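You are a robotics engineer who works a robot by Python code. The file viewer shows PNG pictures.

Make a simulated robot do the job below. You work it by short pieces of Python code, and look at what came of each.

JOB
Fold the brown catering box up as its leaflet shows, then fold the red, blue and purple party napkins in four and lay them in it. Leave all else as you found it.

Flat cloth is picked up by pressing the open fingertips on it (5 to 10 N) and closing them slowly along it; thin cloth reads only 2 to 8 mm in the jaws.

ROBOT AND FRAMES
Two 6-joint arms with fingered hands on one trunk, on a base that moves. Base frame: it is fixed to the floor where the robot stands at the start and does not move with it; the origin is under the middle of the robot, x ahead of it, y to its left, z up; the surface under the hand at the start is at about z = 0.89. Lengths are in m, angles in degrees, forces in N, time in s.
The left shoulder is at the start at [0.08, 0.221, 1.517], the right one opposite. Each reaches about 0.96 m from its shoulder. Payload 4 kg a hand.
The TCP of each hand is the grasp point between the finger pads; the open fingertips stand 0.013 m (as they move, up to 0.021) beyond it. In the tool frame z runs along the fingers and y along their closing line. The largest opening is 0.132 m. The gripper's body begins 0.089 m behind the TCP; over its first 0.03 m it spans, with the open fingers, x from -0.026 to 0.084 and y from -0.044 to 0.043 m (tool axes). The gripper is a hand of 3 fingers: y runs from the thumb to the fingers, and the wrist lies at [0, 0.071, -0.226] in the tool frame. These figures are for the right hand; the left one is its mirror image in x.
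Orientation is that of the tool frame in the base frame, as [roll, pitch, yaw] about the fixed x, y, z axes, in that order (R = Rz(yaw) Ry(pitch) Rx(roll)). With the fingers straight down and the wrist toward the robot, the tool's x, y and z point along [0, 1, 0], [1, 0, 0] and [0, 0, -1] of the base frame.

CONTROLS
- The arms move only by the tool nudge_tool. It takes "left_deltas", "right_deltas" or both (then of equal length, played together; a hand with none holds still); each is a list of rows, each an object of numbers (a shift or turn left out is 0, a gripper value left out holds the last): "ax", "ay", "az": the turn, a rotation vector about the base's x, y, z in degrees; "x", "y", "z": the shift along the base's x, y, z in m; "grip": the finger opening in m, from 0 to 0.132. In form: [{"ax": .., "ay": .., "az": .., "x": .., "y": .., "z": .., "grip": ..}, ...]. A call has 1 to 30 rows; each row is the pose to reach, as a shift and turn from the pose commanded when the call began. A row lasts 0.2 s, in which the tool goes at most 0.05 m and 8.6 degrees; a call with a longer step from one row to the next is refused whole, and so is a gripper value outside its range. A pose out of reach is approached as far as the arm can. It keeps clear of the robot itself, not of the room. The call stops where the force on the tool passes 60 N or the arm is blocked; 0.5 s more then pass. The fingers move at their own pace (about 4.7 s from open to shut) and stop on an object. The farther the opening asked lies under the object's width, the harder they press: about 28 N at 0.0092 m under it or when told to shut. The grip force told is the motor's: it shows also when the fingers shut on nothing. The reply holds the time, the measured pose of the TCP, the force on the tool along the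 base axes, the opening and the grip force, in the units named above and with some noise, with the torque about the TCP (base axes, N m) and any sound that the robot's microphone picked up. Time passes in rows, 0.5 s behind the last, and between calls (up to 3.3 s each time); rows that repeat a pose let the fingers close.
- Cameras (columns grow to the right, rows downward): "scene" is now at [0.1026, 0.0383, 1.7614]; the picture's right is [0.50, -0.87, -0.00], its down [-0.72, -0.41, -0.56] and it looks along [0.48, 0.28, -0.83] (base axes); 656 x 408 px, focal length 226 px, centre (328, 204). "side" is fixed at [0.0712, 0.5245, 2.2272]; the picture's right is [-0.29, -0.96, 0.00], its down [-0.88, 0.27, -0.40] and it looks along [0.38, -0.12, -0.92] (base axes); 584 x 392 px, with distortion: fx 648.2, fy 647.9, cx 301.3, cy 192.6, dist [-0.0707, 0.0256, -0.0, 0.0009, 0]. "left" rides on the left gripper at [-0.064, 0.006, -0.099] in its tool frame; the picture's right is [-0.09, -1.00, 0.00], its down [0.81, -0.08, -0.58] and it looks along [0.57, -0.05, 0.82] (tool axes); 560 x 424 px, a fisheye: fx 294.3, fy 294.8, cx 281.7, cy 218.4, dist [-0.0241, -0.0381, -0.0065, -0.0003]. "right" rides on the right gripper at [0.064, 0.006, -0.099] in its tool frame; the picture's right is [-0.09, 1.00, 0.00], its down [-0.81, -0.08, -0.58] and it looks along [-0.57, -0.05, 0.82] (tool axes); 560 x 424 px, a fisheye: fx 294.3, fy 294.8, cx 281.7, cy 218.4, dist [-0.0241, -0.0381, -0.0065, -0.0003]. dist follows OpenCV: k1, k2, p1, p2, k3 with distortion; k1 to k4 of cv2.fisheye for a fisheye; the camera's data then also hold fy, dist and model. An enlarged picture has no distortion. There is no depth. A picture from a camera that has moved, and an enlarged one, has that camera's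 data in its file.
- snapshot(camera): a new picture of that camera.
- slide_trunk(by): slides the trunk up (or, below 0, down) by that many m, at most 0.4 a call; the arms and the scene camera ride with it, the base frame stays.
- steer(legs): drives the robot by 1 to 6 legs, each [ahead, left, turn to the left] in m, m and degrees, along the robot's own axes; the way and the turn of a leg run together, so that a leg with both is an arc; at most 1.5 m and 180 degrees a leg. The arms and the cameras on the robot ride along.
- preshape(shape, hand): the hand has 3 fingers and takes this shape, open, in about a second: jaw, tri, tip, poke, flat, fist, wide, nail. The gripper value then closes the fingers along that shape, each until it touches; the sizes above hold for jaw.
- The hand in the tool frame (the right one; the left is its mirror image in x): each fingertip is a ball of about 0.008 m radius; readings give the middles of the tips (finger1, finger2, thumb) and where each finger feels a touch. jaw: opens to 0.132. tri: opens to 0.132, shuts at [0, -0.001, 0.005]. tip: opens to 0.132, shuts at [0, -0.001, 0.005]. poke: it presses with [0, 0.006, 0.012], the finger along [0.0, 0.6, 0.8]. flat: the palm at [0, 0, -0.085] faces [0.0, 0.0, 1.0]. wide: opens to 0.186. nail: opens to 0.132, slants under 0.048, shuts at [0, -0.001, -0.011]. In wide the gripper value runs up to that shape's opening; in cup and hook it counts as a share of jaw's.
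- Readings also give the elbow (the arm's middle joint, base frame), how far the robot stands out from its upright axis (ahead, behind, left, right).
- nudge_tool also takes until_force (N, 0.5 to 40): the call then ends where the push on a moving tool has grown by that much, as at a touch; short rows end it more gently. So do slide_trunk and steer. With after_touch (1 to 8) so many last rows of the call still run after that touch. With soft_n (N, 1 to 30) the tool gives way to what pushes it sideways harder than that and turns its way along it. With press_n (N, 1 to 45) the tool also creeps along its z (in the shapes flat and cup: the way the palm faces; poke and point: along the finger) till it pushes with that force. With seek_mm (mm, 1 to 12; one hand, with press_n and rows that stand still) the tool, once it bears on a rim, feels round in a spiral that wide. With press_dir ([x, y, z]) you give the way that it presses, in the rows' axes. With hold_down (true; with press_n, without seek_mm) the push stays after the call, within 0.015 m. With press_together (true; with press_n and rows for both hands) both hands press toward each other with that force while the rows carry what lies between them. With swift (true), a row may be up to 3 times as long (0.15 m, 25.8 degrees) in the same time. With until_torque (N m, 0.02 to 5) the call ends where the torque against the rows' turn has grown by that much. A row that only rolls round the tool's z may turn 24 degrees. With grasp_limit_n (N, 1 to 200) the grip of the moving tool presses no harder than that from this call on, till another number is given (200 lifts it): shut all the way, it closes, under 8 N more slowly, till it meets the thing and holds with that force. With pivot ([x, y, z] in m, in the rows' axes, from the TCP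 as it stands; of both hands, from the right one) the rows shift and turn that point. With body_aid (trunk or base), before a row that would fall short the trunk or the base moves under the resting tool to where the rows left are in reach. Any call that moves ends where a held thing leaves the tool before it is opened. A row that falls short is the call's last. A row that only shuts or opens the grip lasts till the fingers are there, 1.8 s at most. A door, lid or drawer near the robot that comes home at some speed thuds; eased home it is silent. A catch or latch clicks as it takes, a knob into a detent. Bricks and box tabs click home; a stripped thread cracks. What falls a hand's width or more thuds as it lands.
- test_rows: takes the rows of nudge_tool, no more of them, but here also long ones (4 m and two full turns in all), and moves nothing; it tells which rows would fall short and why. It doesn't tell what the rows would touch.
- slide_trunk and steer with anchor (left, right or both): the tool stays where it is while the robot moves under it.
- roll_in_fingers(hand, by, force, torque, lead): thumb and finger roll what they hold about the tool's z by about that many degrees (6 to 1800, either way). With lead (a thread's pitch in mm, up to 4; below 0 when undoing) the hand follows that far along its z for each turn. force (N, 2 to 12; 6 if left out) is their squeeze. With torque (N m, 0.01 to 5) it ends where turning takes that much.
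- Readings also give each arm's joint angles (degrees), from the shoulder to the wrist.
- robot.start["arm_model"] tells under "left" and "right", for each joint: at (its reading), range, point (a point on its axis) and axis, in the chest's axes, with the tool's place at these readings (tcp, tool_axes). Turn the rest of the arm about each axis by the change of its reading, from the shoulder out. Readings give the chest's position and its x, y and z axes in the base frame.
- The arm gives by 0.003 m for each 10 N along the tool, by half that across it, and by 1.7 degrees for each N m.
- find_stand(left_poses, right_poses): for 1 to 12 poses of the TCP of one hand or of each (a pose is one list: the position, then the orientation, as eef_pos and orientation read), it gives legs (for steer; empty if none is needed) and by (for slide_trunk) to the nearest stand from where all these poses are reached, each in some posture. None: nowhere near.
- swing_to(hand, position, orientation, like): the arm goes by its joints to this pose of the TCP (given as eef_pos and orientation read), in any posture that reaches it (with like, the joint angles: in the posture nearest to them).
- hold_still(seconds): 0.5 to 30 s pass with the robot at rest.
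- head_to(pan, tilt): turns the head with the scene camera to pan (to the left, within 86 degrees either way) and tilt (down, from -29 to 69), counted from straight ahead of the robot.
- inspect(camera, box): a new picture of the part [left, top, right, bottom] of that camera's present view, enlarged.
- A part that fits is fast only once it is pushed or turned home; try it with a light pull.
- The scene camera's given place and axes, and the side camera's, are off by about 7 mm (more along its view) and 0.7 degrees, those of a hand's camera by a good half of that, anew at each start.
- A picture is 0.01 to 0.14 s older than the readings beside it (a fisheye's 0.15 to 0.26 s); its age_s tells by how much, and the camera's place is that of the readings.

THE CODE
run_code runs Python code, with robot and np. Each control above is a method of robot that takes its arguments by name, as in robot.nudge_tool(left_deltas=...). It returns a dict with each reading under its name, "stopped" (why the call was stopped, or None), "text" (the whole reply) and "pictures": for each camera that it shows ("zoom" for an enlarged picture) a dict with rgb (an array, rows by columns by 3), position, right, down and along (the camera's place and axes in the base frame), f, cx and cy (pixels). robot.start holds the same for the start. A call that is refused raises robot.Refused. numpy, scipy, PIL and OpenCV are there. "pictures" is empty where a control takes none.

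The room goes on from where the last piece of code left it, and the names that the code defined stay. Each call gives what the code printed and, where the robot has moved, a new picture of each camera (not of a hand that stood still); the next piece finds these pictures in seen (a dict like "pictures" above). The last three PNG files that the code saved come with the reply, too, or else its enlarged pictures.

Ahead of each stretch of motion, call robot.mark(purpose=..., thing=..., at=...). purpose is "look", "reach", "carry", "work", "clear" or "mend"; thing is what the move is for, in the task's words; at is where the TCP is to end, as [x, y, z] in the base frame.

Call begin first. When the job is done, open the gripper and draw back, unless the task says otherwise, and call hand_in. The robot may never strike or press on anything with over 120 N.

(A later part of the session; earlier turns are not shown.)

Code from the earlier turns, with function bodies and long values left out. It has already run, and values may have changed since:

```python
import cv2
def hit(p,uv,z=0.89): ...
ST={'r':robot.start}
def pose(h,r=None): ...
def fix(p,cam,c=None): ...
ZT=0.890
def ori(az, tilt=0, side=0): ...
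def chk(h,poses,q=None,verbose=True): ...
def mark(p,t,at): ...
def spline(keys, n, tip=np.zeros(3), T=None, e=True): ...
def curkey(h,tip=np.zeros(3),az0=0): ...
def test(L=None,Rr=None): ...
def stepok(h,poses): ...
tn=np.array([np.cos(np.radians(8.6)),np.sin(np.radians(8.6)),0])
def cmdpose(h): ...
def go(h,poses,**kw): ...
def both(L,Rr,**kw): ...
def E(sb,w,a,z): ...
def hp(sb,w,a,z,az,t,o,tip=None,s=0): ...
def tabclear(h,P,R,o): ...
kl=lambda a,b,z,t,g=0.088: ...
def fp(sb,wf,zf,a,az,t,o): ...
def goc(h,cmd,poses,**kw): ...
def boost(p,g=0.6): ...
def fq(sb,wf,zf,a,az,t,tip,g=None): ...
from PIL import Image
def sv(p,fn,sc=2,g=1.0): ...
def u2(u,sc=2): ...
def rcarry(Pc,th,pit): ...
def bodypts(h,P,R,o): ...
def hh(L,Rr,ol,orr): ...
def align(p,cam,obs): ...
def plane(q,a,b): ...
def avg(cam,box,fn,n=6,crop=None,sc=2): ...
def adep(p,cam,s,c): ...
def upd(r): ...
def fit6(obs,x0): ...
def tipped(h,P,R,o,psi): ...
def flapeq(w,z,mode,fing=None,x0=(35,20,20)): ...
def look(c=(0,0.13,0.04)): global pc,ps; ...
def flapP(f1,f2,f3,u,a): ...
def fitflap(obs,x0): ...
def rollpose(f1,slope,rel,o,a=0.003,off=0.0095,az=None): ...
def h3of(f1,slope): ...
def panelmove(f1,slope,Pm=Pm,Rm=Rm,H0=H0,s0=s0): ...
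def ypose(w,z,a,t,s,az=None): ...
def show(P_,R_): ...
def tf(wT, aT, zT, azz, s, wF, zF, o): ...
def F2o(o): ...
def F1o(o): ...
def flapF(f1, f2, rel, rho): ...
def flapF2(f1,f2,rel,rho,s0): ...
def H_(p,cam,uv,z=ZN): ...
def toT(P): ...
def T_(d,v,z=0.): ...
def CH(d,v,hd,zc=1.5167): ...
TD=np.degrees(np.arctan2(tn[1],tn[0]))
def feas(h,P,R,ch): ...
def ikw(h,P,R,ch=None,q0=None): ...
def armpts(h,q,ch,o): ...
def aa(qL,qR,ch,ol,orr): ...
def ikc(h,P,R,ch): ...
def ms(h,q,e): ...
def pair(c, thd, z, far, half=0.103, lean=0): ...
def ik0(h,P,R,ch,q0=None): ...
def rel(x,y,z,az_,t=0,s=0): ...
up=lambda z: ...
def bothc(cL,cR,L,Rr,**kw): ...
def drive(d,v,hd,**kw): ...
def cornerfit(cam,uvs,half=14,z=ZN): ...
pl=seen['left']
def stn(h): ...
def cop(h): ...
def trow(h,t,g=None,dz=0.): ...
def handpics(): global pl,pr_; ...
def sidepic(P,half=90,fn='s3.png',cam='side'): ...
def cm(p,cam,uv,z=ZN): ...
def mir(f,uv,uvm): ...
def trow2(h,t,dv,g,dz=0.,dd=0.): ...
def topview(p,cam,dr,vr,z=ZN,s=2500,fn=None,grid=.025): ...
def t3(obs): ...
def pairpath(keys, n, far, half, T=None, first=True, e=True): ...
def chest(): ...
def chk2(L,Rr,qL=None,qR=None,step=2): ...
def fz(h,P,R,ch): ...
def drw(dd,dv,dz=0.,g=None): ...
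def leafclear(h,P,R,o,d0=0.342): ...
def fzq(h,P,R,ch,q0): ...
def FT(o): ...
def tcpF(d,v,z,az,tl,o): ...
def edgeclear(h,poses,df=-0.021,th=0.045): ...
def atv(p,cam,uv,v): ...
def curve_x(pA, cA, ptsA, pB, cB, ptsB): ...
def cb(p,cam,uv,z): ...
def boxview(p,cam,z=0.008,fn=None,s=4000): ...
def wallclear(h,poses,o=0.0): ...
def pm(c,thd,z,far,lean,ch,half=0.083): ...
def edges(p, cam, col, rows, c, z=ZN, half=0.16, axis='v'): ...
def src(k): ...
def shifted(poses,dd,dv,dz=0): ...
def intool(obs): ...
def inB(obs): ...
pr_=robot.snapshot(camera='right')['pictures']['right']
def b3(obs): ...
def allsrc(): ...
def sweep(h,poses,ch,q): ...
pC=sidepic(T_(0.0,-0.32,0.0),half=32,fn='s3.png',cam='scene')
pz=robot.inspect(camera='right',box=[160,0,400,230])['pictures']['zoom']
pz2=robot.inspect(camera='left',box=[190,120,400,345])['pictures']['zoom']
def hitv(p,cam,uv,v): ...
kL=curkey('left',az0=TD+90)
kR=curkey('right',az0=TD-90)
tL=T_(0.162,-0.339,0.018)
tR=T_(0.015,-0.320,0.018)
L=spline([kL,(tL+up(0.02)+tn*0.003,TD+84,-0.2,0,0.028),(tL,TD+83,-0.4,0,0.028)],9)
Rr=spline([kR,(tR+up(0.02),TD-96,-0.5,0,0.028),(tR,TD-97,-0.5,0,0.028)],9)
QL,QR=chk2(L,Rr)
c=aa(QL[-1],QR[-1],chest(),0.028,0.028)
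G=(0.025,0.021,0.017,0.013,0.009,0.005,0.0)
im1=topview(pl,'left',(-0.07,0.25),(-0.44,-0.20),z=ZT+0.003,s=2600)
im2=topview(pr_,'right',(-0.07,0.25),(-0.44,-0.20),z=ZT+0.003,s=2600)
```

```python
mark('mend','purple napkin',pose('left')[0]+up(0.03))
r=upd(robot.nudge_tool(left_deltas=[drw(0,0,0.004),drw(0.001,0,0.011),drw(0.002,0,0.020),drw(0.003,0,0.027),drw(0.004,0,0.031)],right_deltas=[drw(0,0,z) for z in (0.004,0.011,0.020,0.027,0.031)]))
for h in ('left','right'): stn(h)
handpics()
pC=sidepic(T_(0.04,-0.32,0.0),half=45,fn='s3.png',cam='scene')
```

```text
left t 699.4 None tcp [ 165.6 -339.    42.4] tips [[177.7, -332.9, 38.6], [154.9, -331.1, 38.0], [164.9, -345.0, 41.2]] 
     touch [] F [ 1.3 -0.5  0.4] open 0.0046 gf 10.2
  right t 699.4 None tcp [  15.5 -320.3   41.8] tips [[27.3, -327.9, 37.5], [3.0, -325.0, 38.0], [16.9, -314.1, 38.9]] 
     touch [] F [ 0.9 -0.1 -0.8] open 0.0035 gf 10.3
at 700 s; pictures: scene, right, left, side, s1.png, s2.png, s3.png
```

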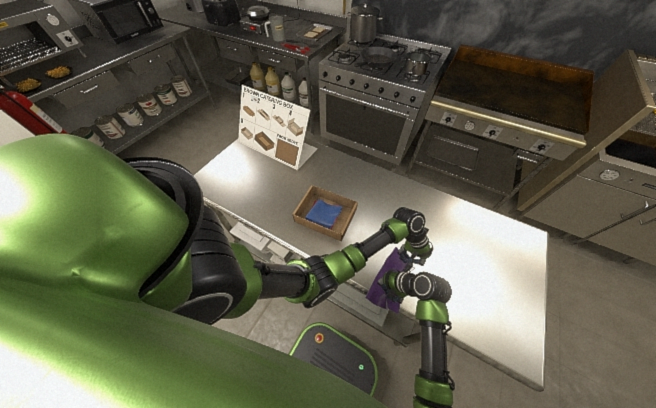

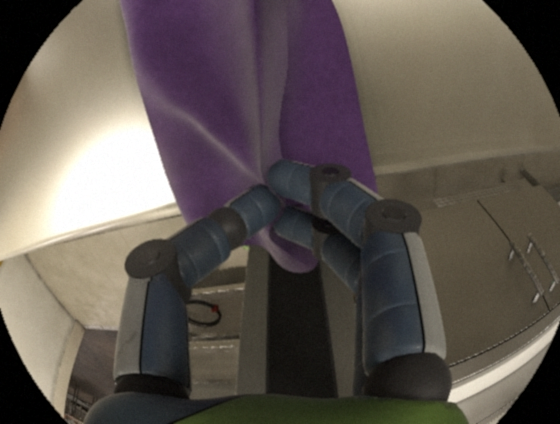

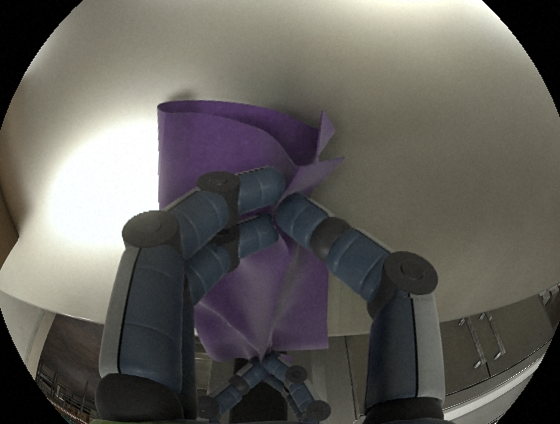

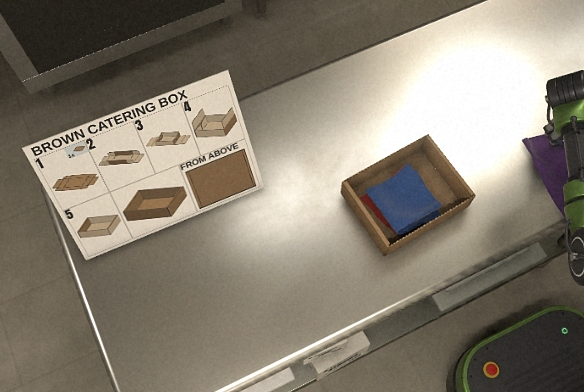

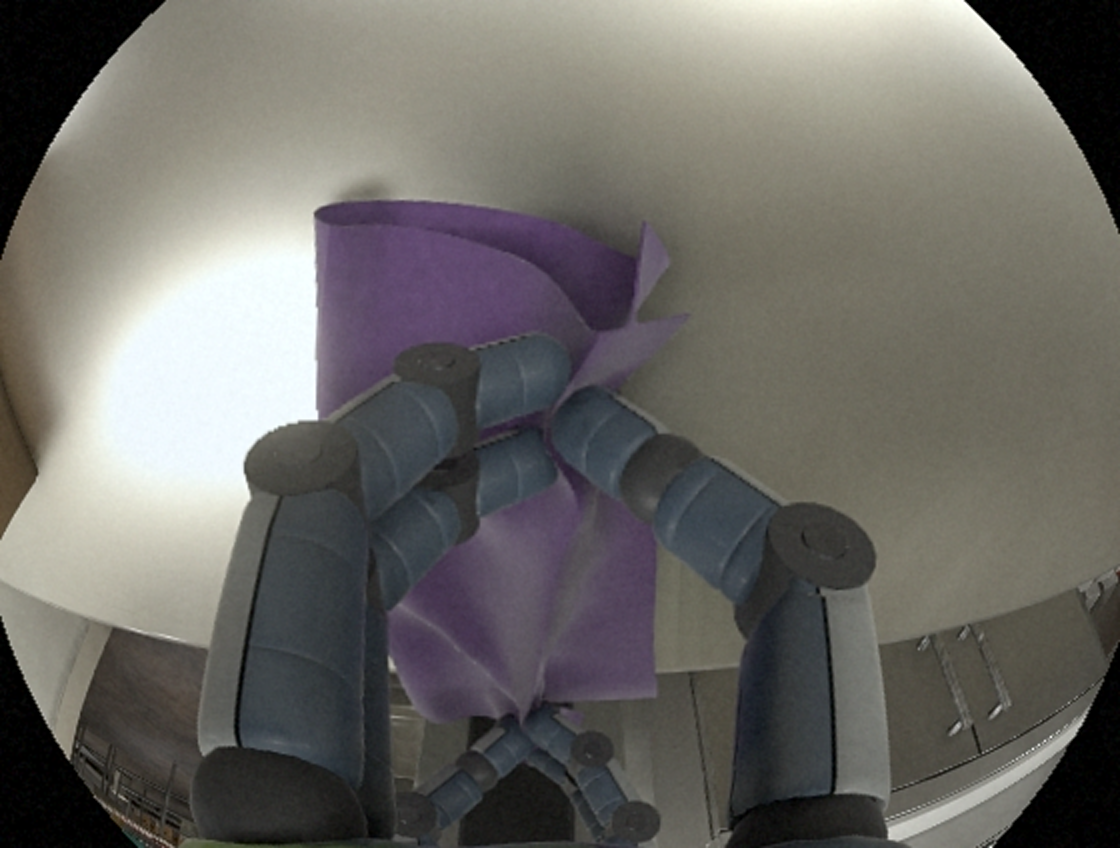

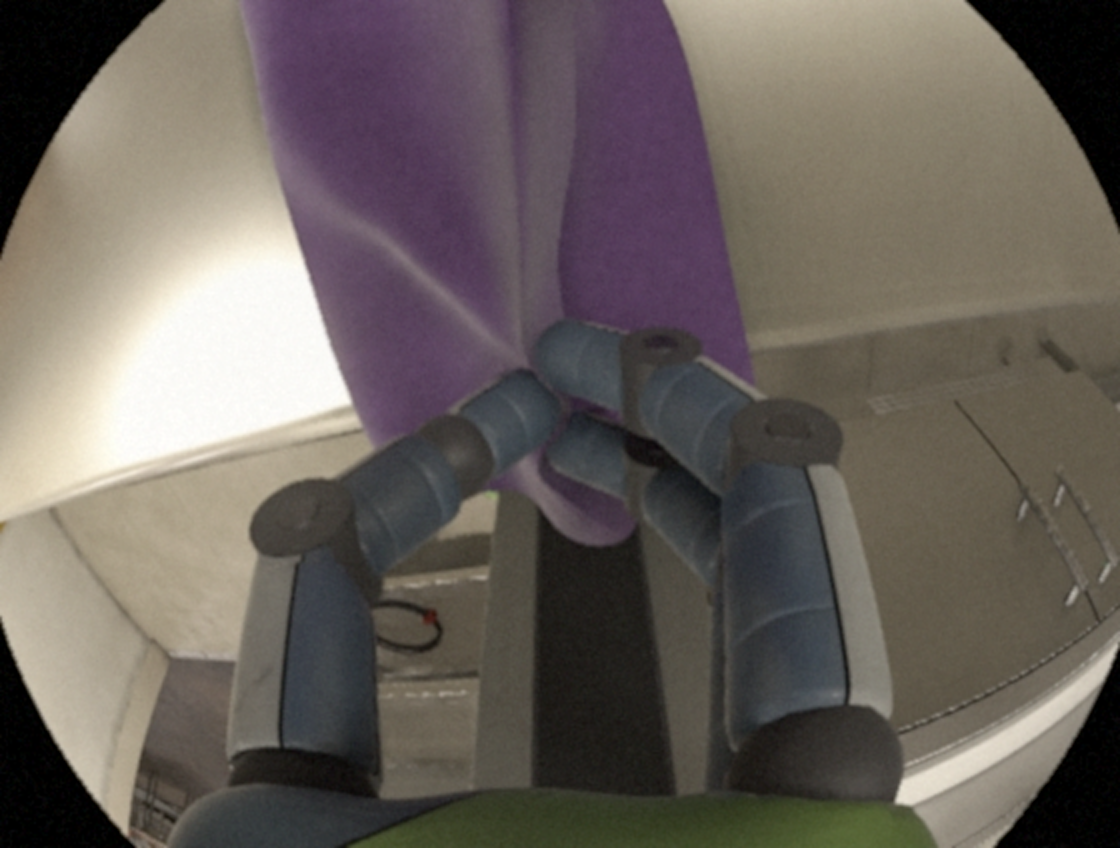

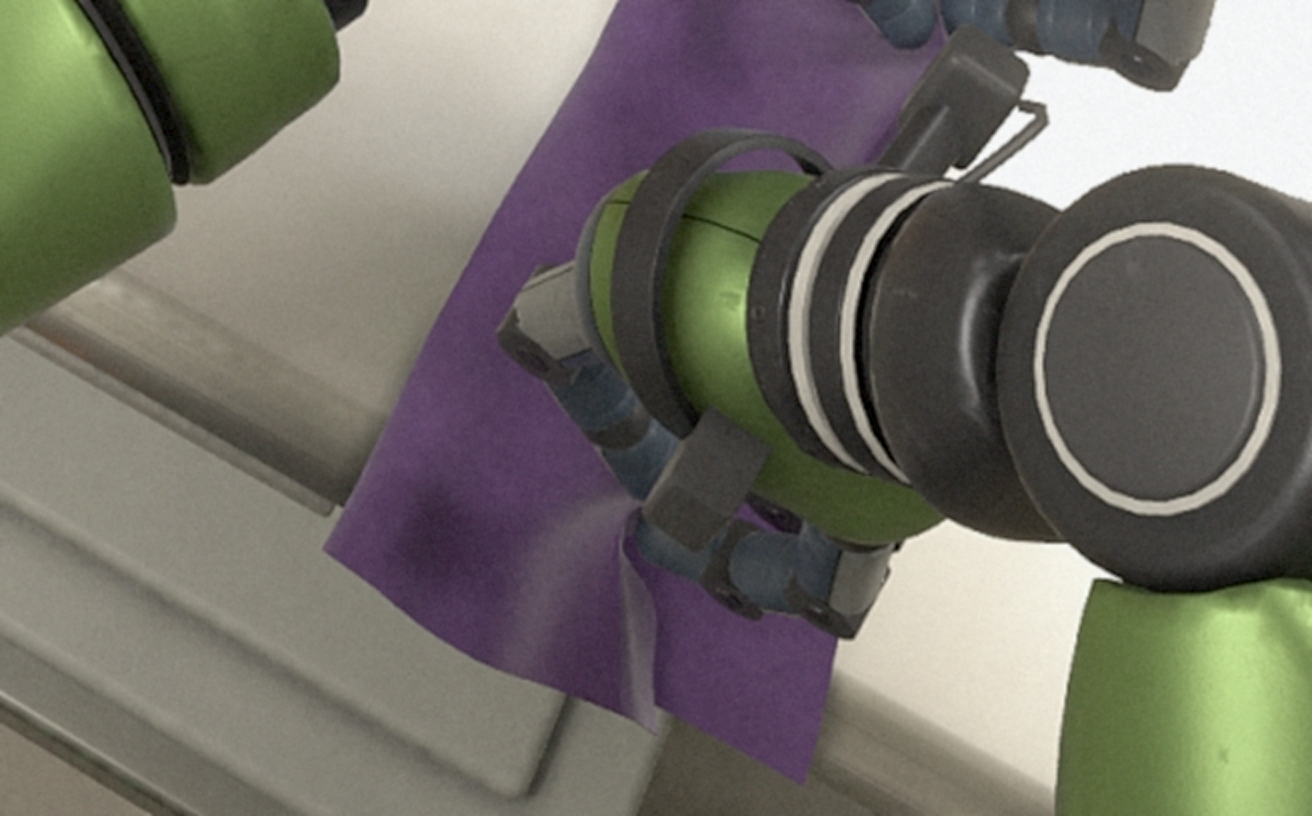

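```python
for nm,uv in (('top near',(658,735)),('bottom near',(806,786)),('fold near',(324,549))): print(nm,[(z,cm(pC,'scene',uv,ZT+z).tolist()) for z in (0.02,0.01,0,-0.01,-0.02)])
for e in edges(pr_,'right','purple',[0.0,0.02,0.04,0.06,0.08,0.1],-0.32,half=0.1,z=ZT+0.003): print('R',[float(x) for x in e])
pz=robot.inspect(camera='left',box=[150,80,370,240])['pictures']['zoom']
Image.fromarray(cv2.resize(boost(pz,0.55),None,fx=2,fy=2,interpolation=cv2.INTER_CUBIC)).save('s1.png')
pz2=robot.inspect(camera='left',box=[170,230,360,390])['pictures']['zoom']
Image.fromarray(cv2.resize(boost(pz2,0.55),None,fx=2,fy=2,interpolation=cv2.INTER_CUBIC)).save('s2.png')
im1=topview(pl,'left',(-0.07,0.25),(-0.44,-0.20),z=ZT+0.003,s=2600); im2=topview(pr_,'right',(-0.07,0.25),(-0.44,-0.20),z=ZT+0.003,s=2600); Image.fromarray(np.hstack([im1,im2])).save('s3.png')
```

```text
top near [(0.02, [-35.2, -341.4]), (0.01, [-32.6, -342.7]), (0, [-30.0, -343.9]), (-0.01, [-27.4, -345.2]), (-0.02, [-24.8, -346.5])]
bottom near [(0.02, [-28.0, -375.7]), (0.01, [-25.3, -377.4]), (0, [-22.6, -379.1]), (-0.01, [-19.9, -380.7]), (-0.02, [-17.2, -382.4])]
fold near [(0.02, [-37.0, -255.0]), (0.01, [-34.5, -255.2]), (0, [-31.9, -255.5]), (-0.01, [-29.3, -255.8]), (-0.02, [-26.7, -256.0])]
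R [0.0, -376.8, -261.0, -318.9, 115.8]
R [20.0, -374.2, -263.4, -318.8, 110.8]
R [40.0, -372.4, -264.2, -318.3, 108.2]
R [60.0, -371.4, -263.2, -317.3, 108.2]
R [80.0, -370.2, -267.0, -318.6, 103.2]
R [100.0, -367.8, -265.2, -316.5, 102.6]
at 700 s; pictures: s1.png, s2.png, s3.png
```

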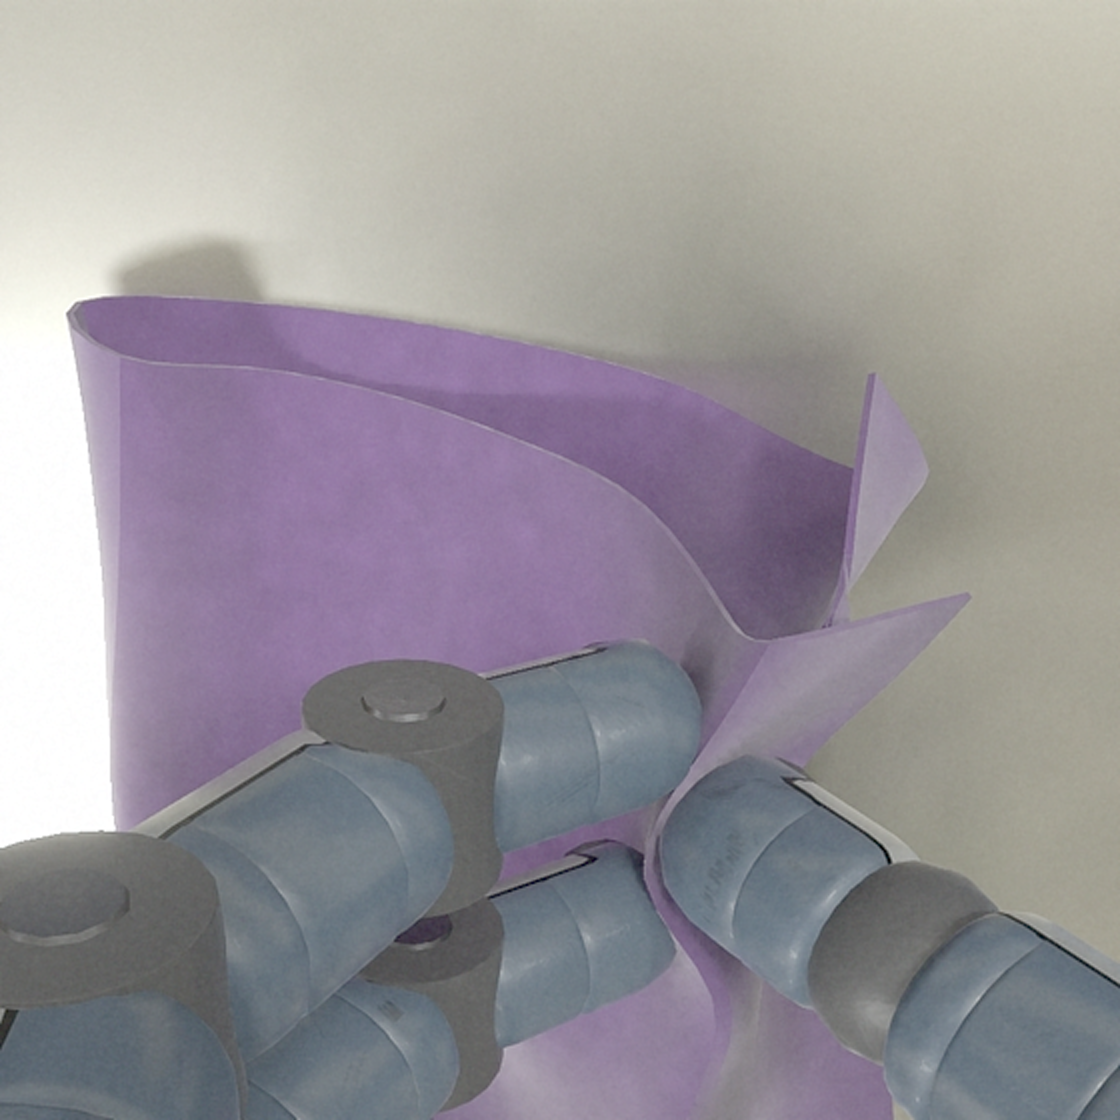

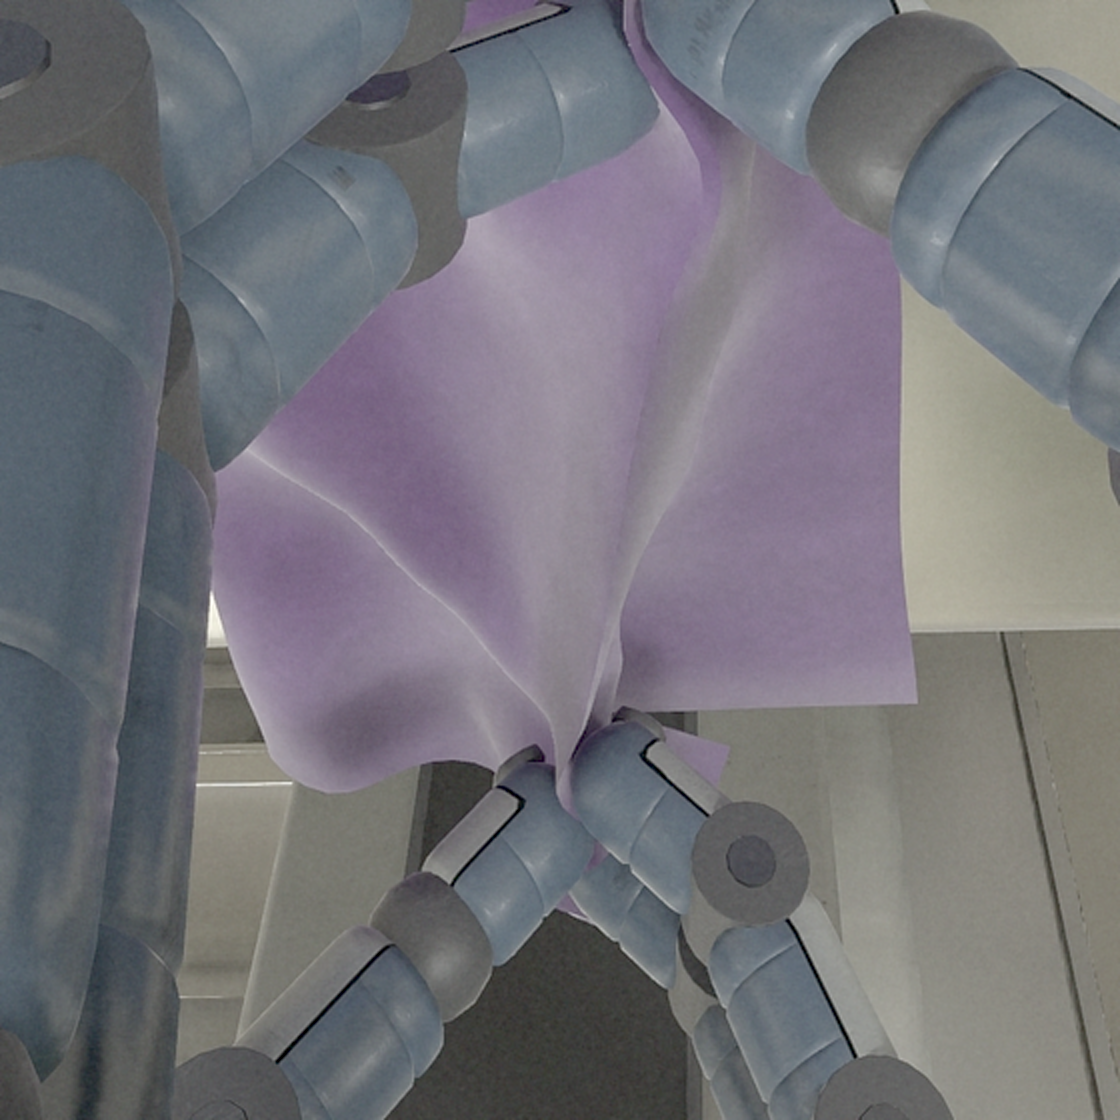

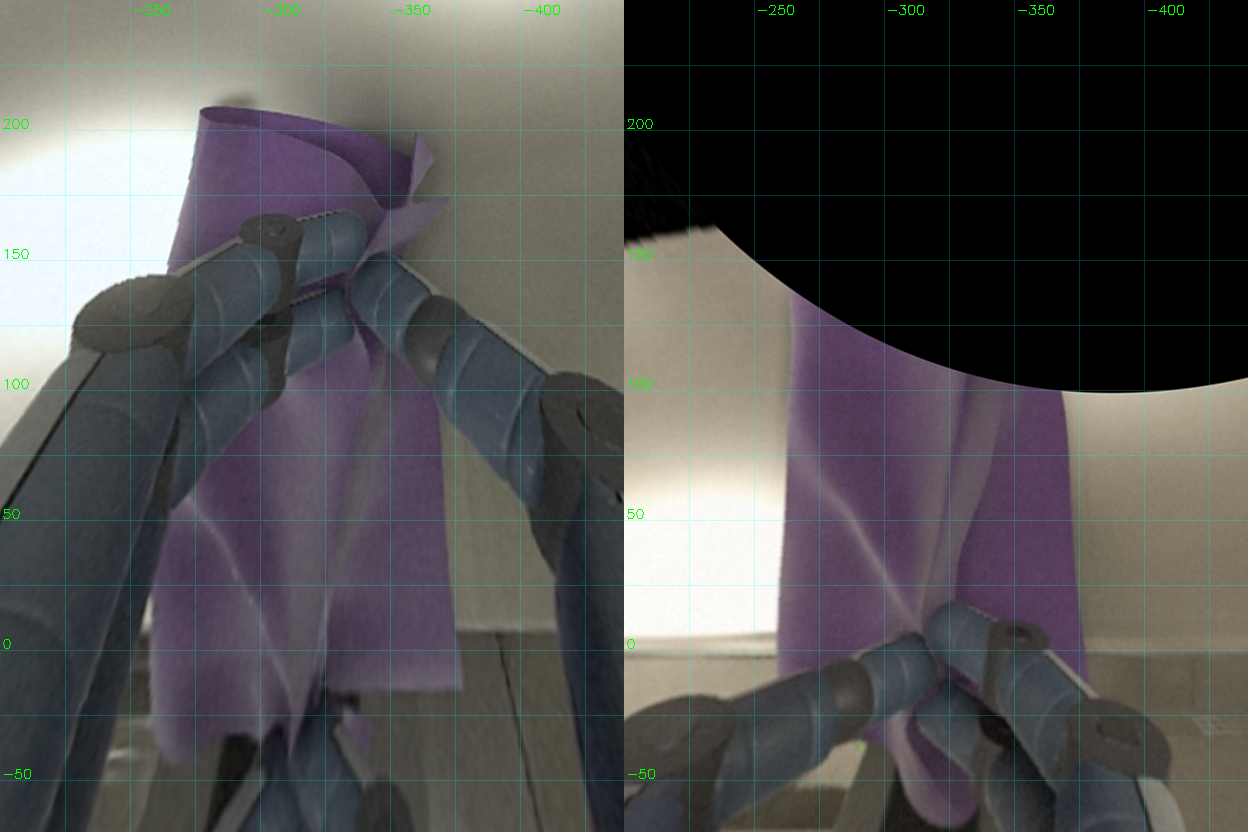

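```python
mark('mend','purple napkin',pose('left')[0]+up(0.006))
r=upd(robot.nudge_tool(left_deltas=[drw(0,0,-0.003,0.012),drw(0,0,-0.003,0.018),drw(0,0,-0.001,0.024),drw(0,0,0.003,0.030),drw(0,0,0.006,0.030)]))
for h in ('left','right'): stn(h)
handpics()
pz=robot.inspect(camera='left',box=[150,80,390,300])['pictures']['zoom']
Image.fromarray(cv2.resize(boost(pz,0.55),None,fx=2,fy=2,interpolation=cv2.INTER_CUBIC)).save('s2.png')
im1=topview(pl,'left',(-0.07,0.25),(-0.44,-0.20),z=ZT+0.003,s=2600); im2=topview(pr_,'right',(-0.07,0.25),(-0.44,-0.20),z=ZT+0.003,s=2600); Image.fromarray(np.hstack([im1,im2])).save('s3.png')
```

```text
left t 701.6 None tcp [ 166.1 -338.4   47.6] tips [[180.1, -316.9, 42.4], [157.3, -313.8, 42.7], [163.9, -362.6, 43.9]] 
     touch [] F [ 1.2 -0.6  1.4] open 0.0307 gf 0.1
  right t 701.6 None tcp [  15.6 -321.1   41.3] tips [[27.4, -328.7, 37.0], [3.1, -325.8, 37.5], [17.0, -314.9, 38.4]] 
     touch [] F [ 0.5 -0.2 -0.8] open 0.0023 gf 9.8
at 702 s; pictures: scene, left, side, s1.png, s2.png, s3.png
```

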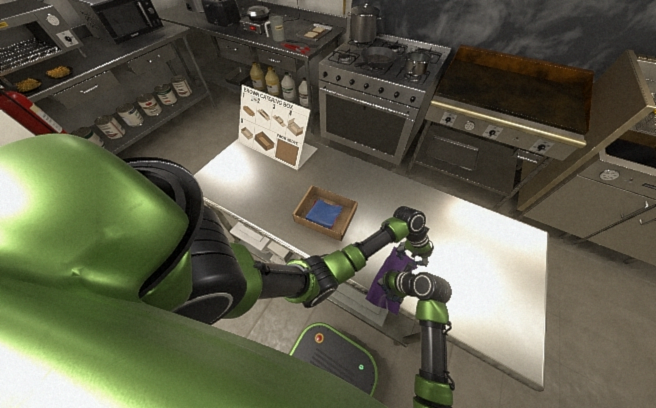

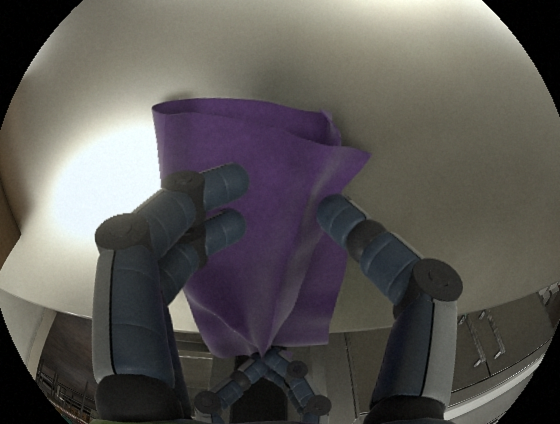

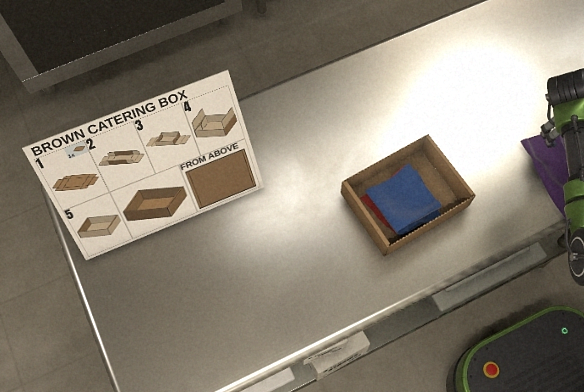

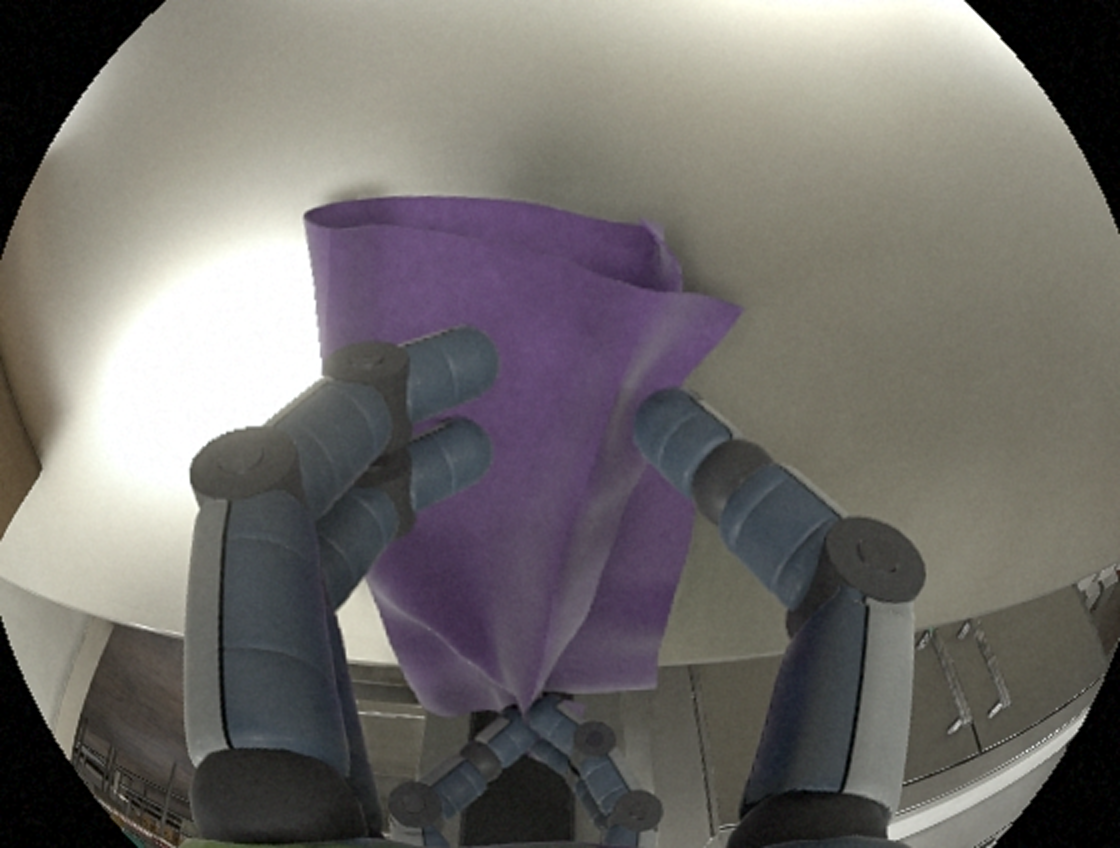

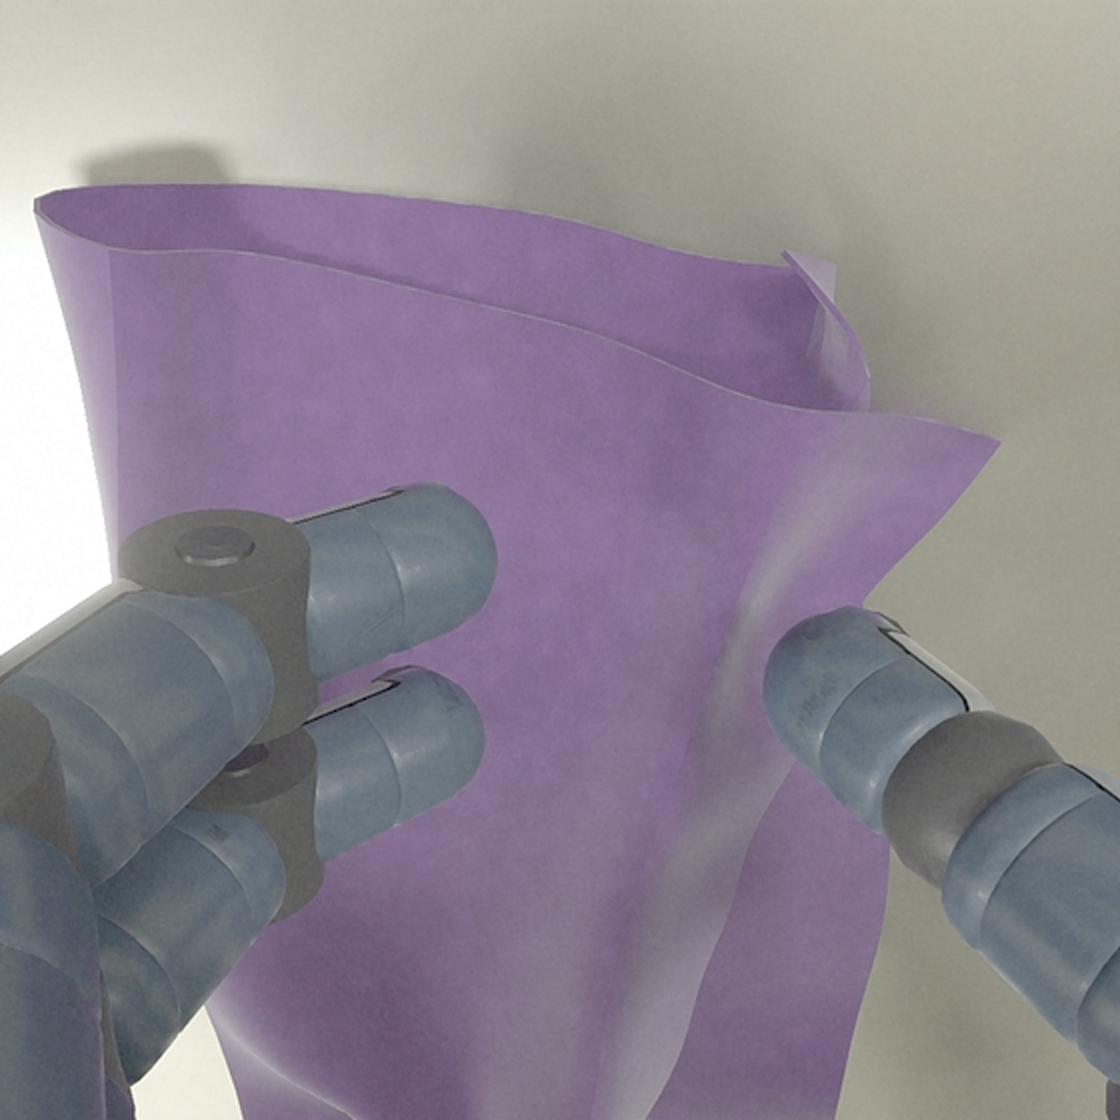

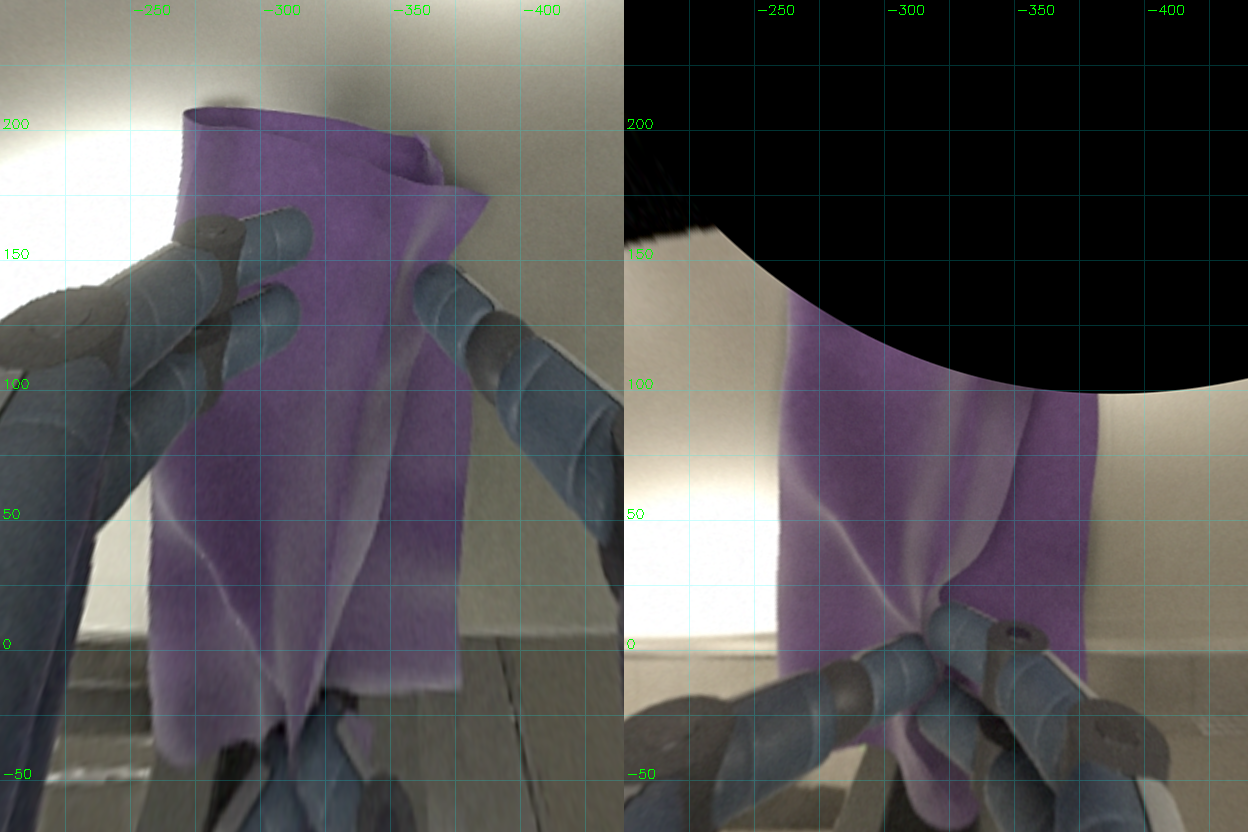

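```python
pz=robot.inspect(camera='left',box=[300,95,385,175])['pictures']['zoom']
Image.fromarray(cv2.resize(boost(pz,0.55),None,fx=2,fy=2,interpolation=cv2.INTER_CUBIC)).save('s1.png')
pC=sidepic(T_(0.18,-0.35,0.01),half=22,fn='s3.png',cam='scene')
pS=sidepic(T_(0.18,-0.33,0.01),half=45,fn='s2.png',cam='side')
```

```text
at 702 s; pictures: s1.png, s3.png, s2.png
```

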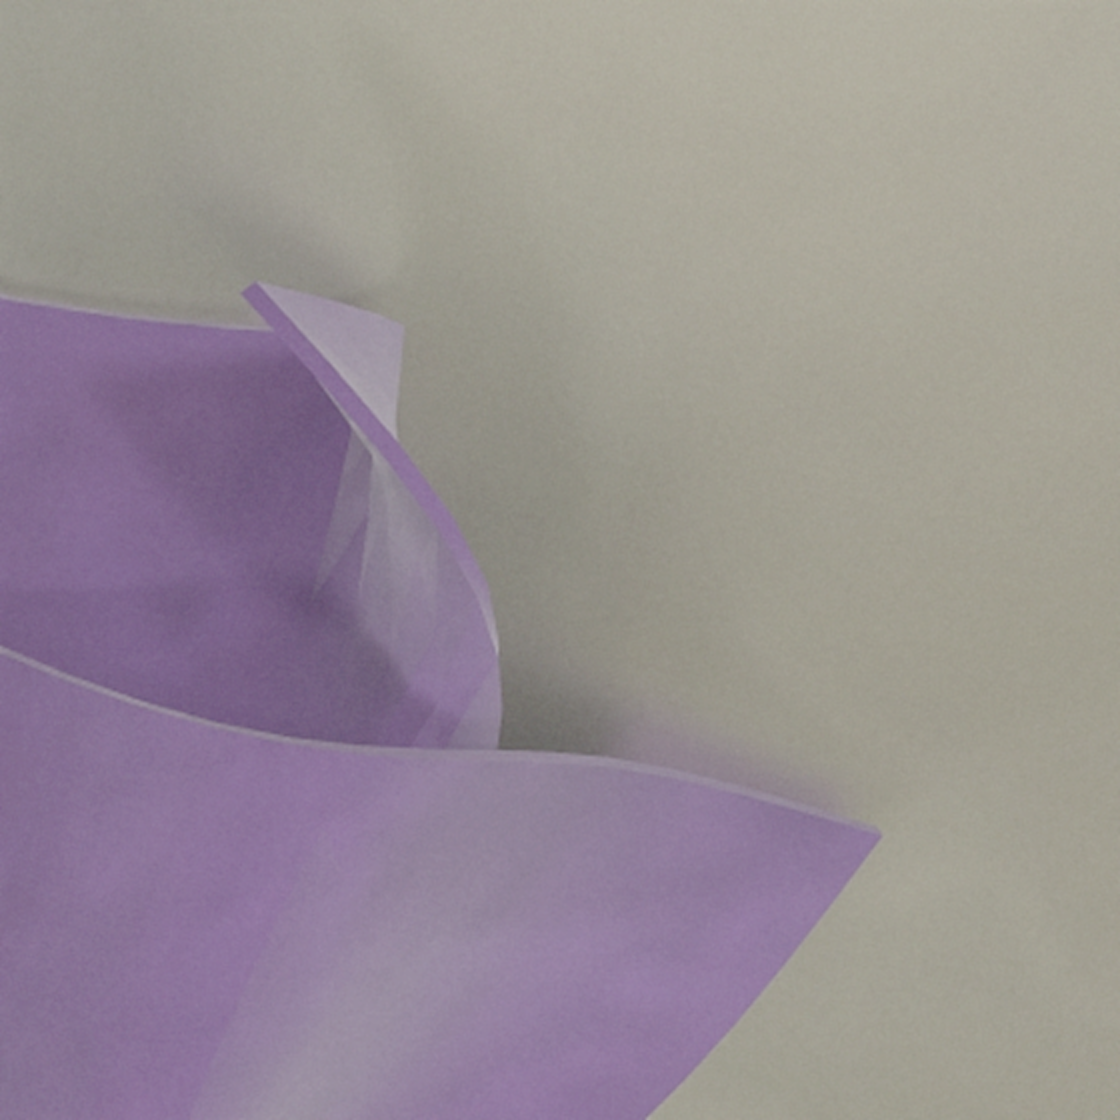

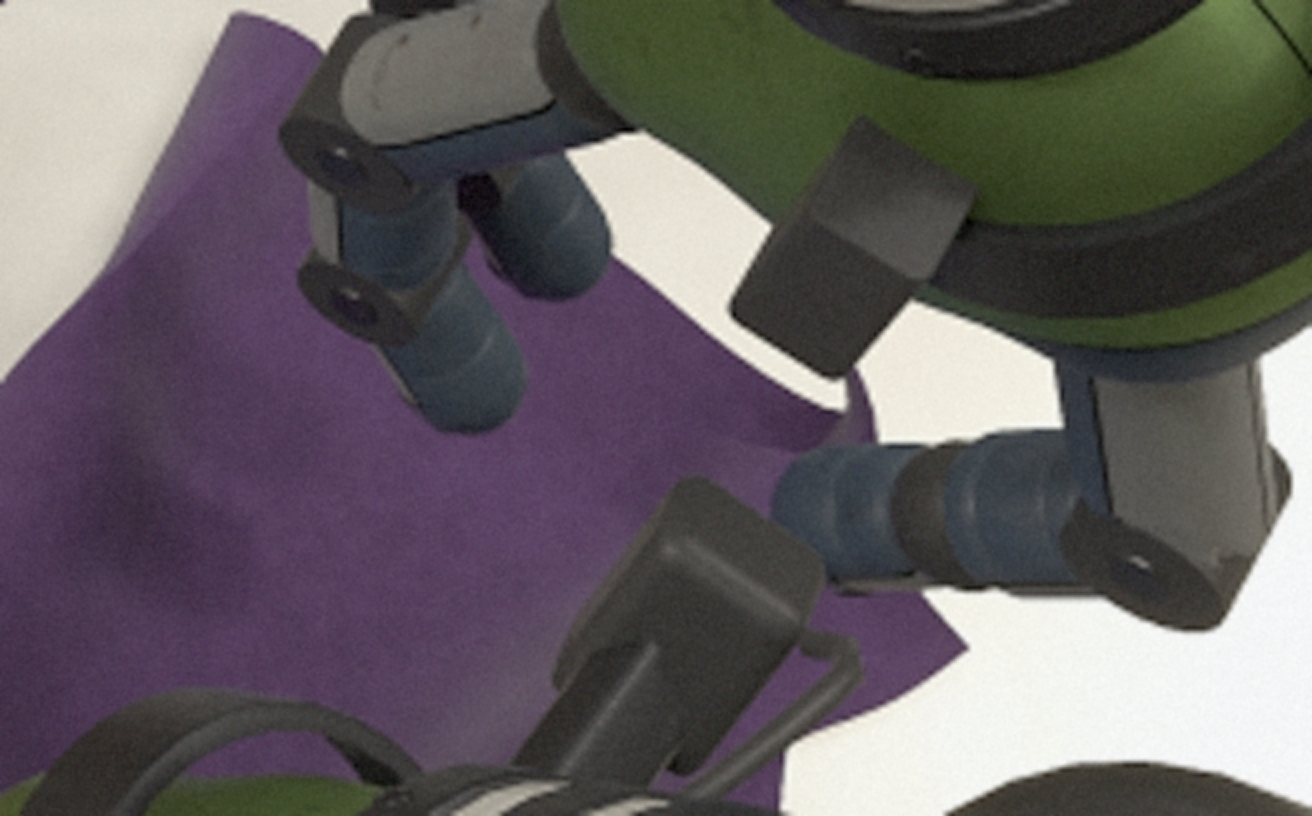

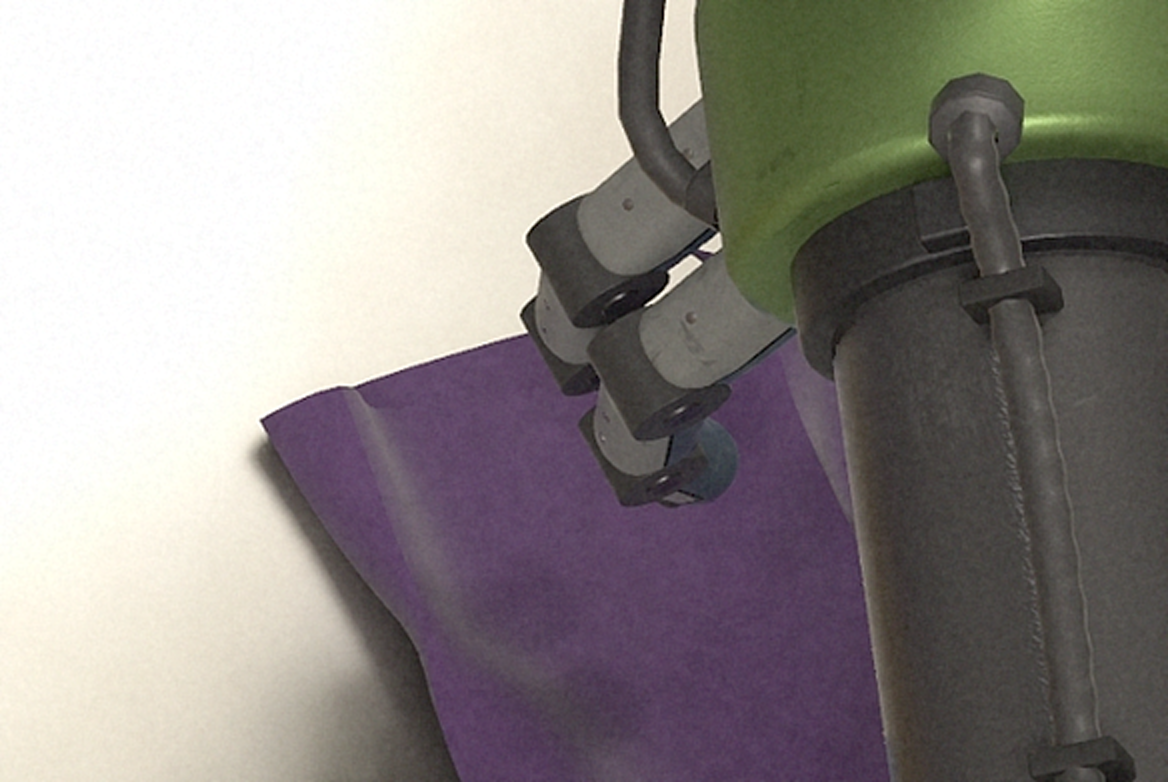

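```python
az=TD+102; kL=curkey('left',az0=TD+90)
F0=(0.185,-0.300)
L=spline([kL,(tcpF(*F0,0.028,az,1.5,0.016),az,1.5,0,0.016),(tcpF(*F0,0.0102,az,1.5,0.016),az,1.5,0,0.016)],7,T=[0,4,7])
assert test(L) and stepok('left',L); QL=chk('left',L); qR=np.array(ST['r']['right_joint angles'],float); print([aa(q,qR,chest(),0.02,0.004) for q in QL[::2]])
mark('mend','purple napkin',tcpF(*F0,0.0102,az,1.5,0.072))
r=go('left',L); stn('left')
O=[0.021,0.026,0.031,0.036,0.041,0.046,0.051,0.056,0.061,0.066,0.071]
L=[(tcpF(*F0,0.0098,az,1.2,o),ori(az,1.2),o) for o in O]
r=go('left',L); stn('left'); handpics()
pz=robot.inspect(camera='left',box=[200,100,440,320])['pictures']['zoom']
Image.fromarray(cv2.resize(boost(pz,0.55),None,fx=2,fy=2,interpolation=cv2.INTER_CUBIC)).save('s2.png')
pC=sidepic(T_(0.18,-0.35,0.01),half=30,fn='s3.png',cam='scene')
```

```text
left max step [0.011 6.55 ] 7
left bad [] min margin 36.7 end [-23.  17.  72.  36. -67. 117.]
[(41, 'ball', 'cam'), (52, 'ball', 'cam'), (51, 'ball', 'cam'), (50, 'ball', 'cam')]
  left t 703.4 None tcp [ 188.4 -316.2   16.1] tips [[196.8, -299.3, 10.6], [173.3, -303.3, 11.0], [191.6, -332.9, 12.5]] 
     touch [] F [ 1.3 -0.9  1.8] open 0.0154 gf 0.0
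  left t 706.2 None tcp [ 193.8 -342.2   15.7] tips [[195.8, -294.1, 9.9], [173.1, -299.8, 9.5], [202.7, -386.3, 12.5]] 
     touch [] F [ 1.5 -1.   3.9] open 0.0739 gf 0.3
at 707 s; pictures: scene, left, side, s1.png, s2.png, s3.png
```

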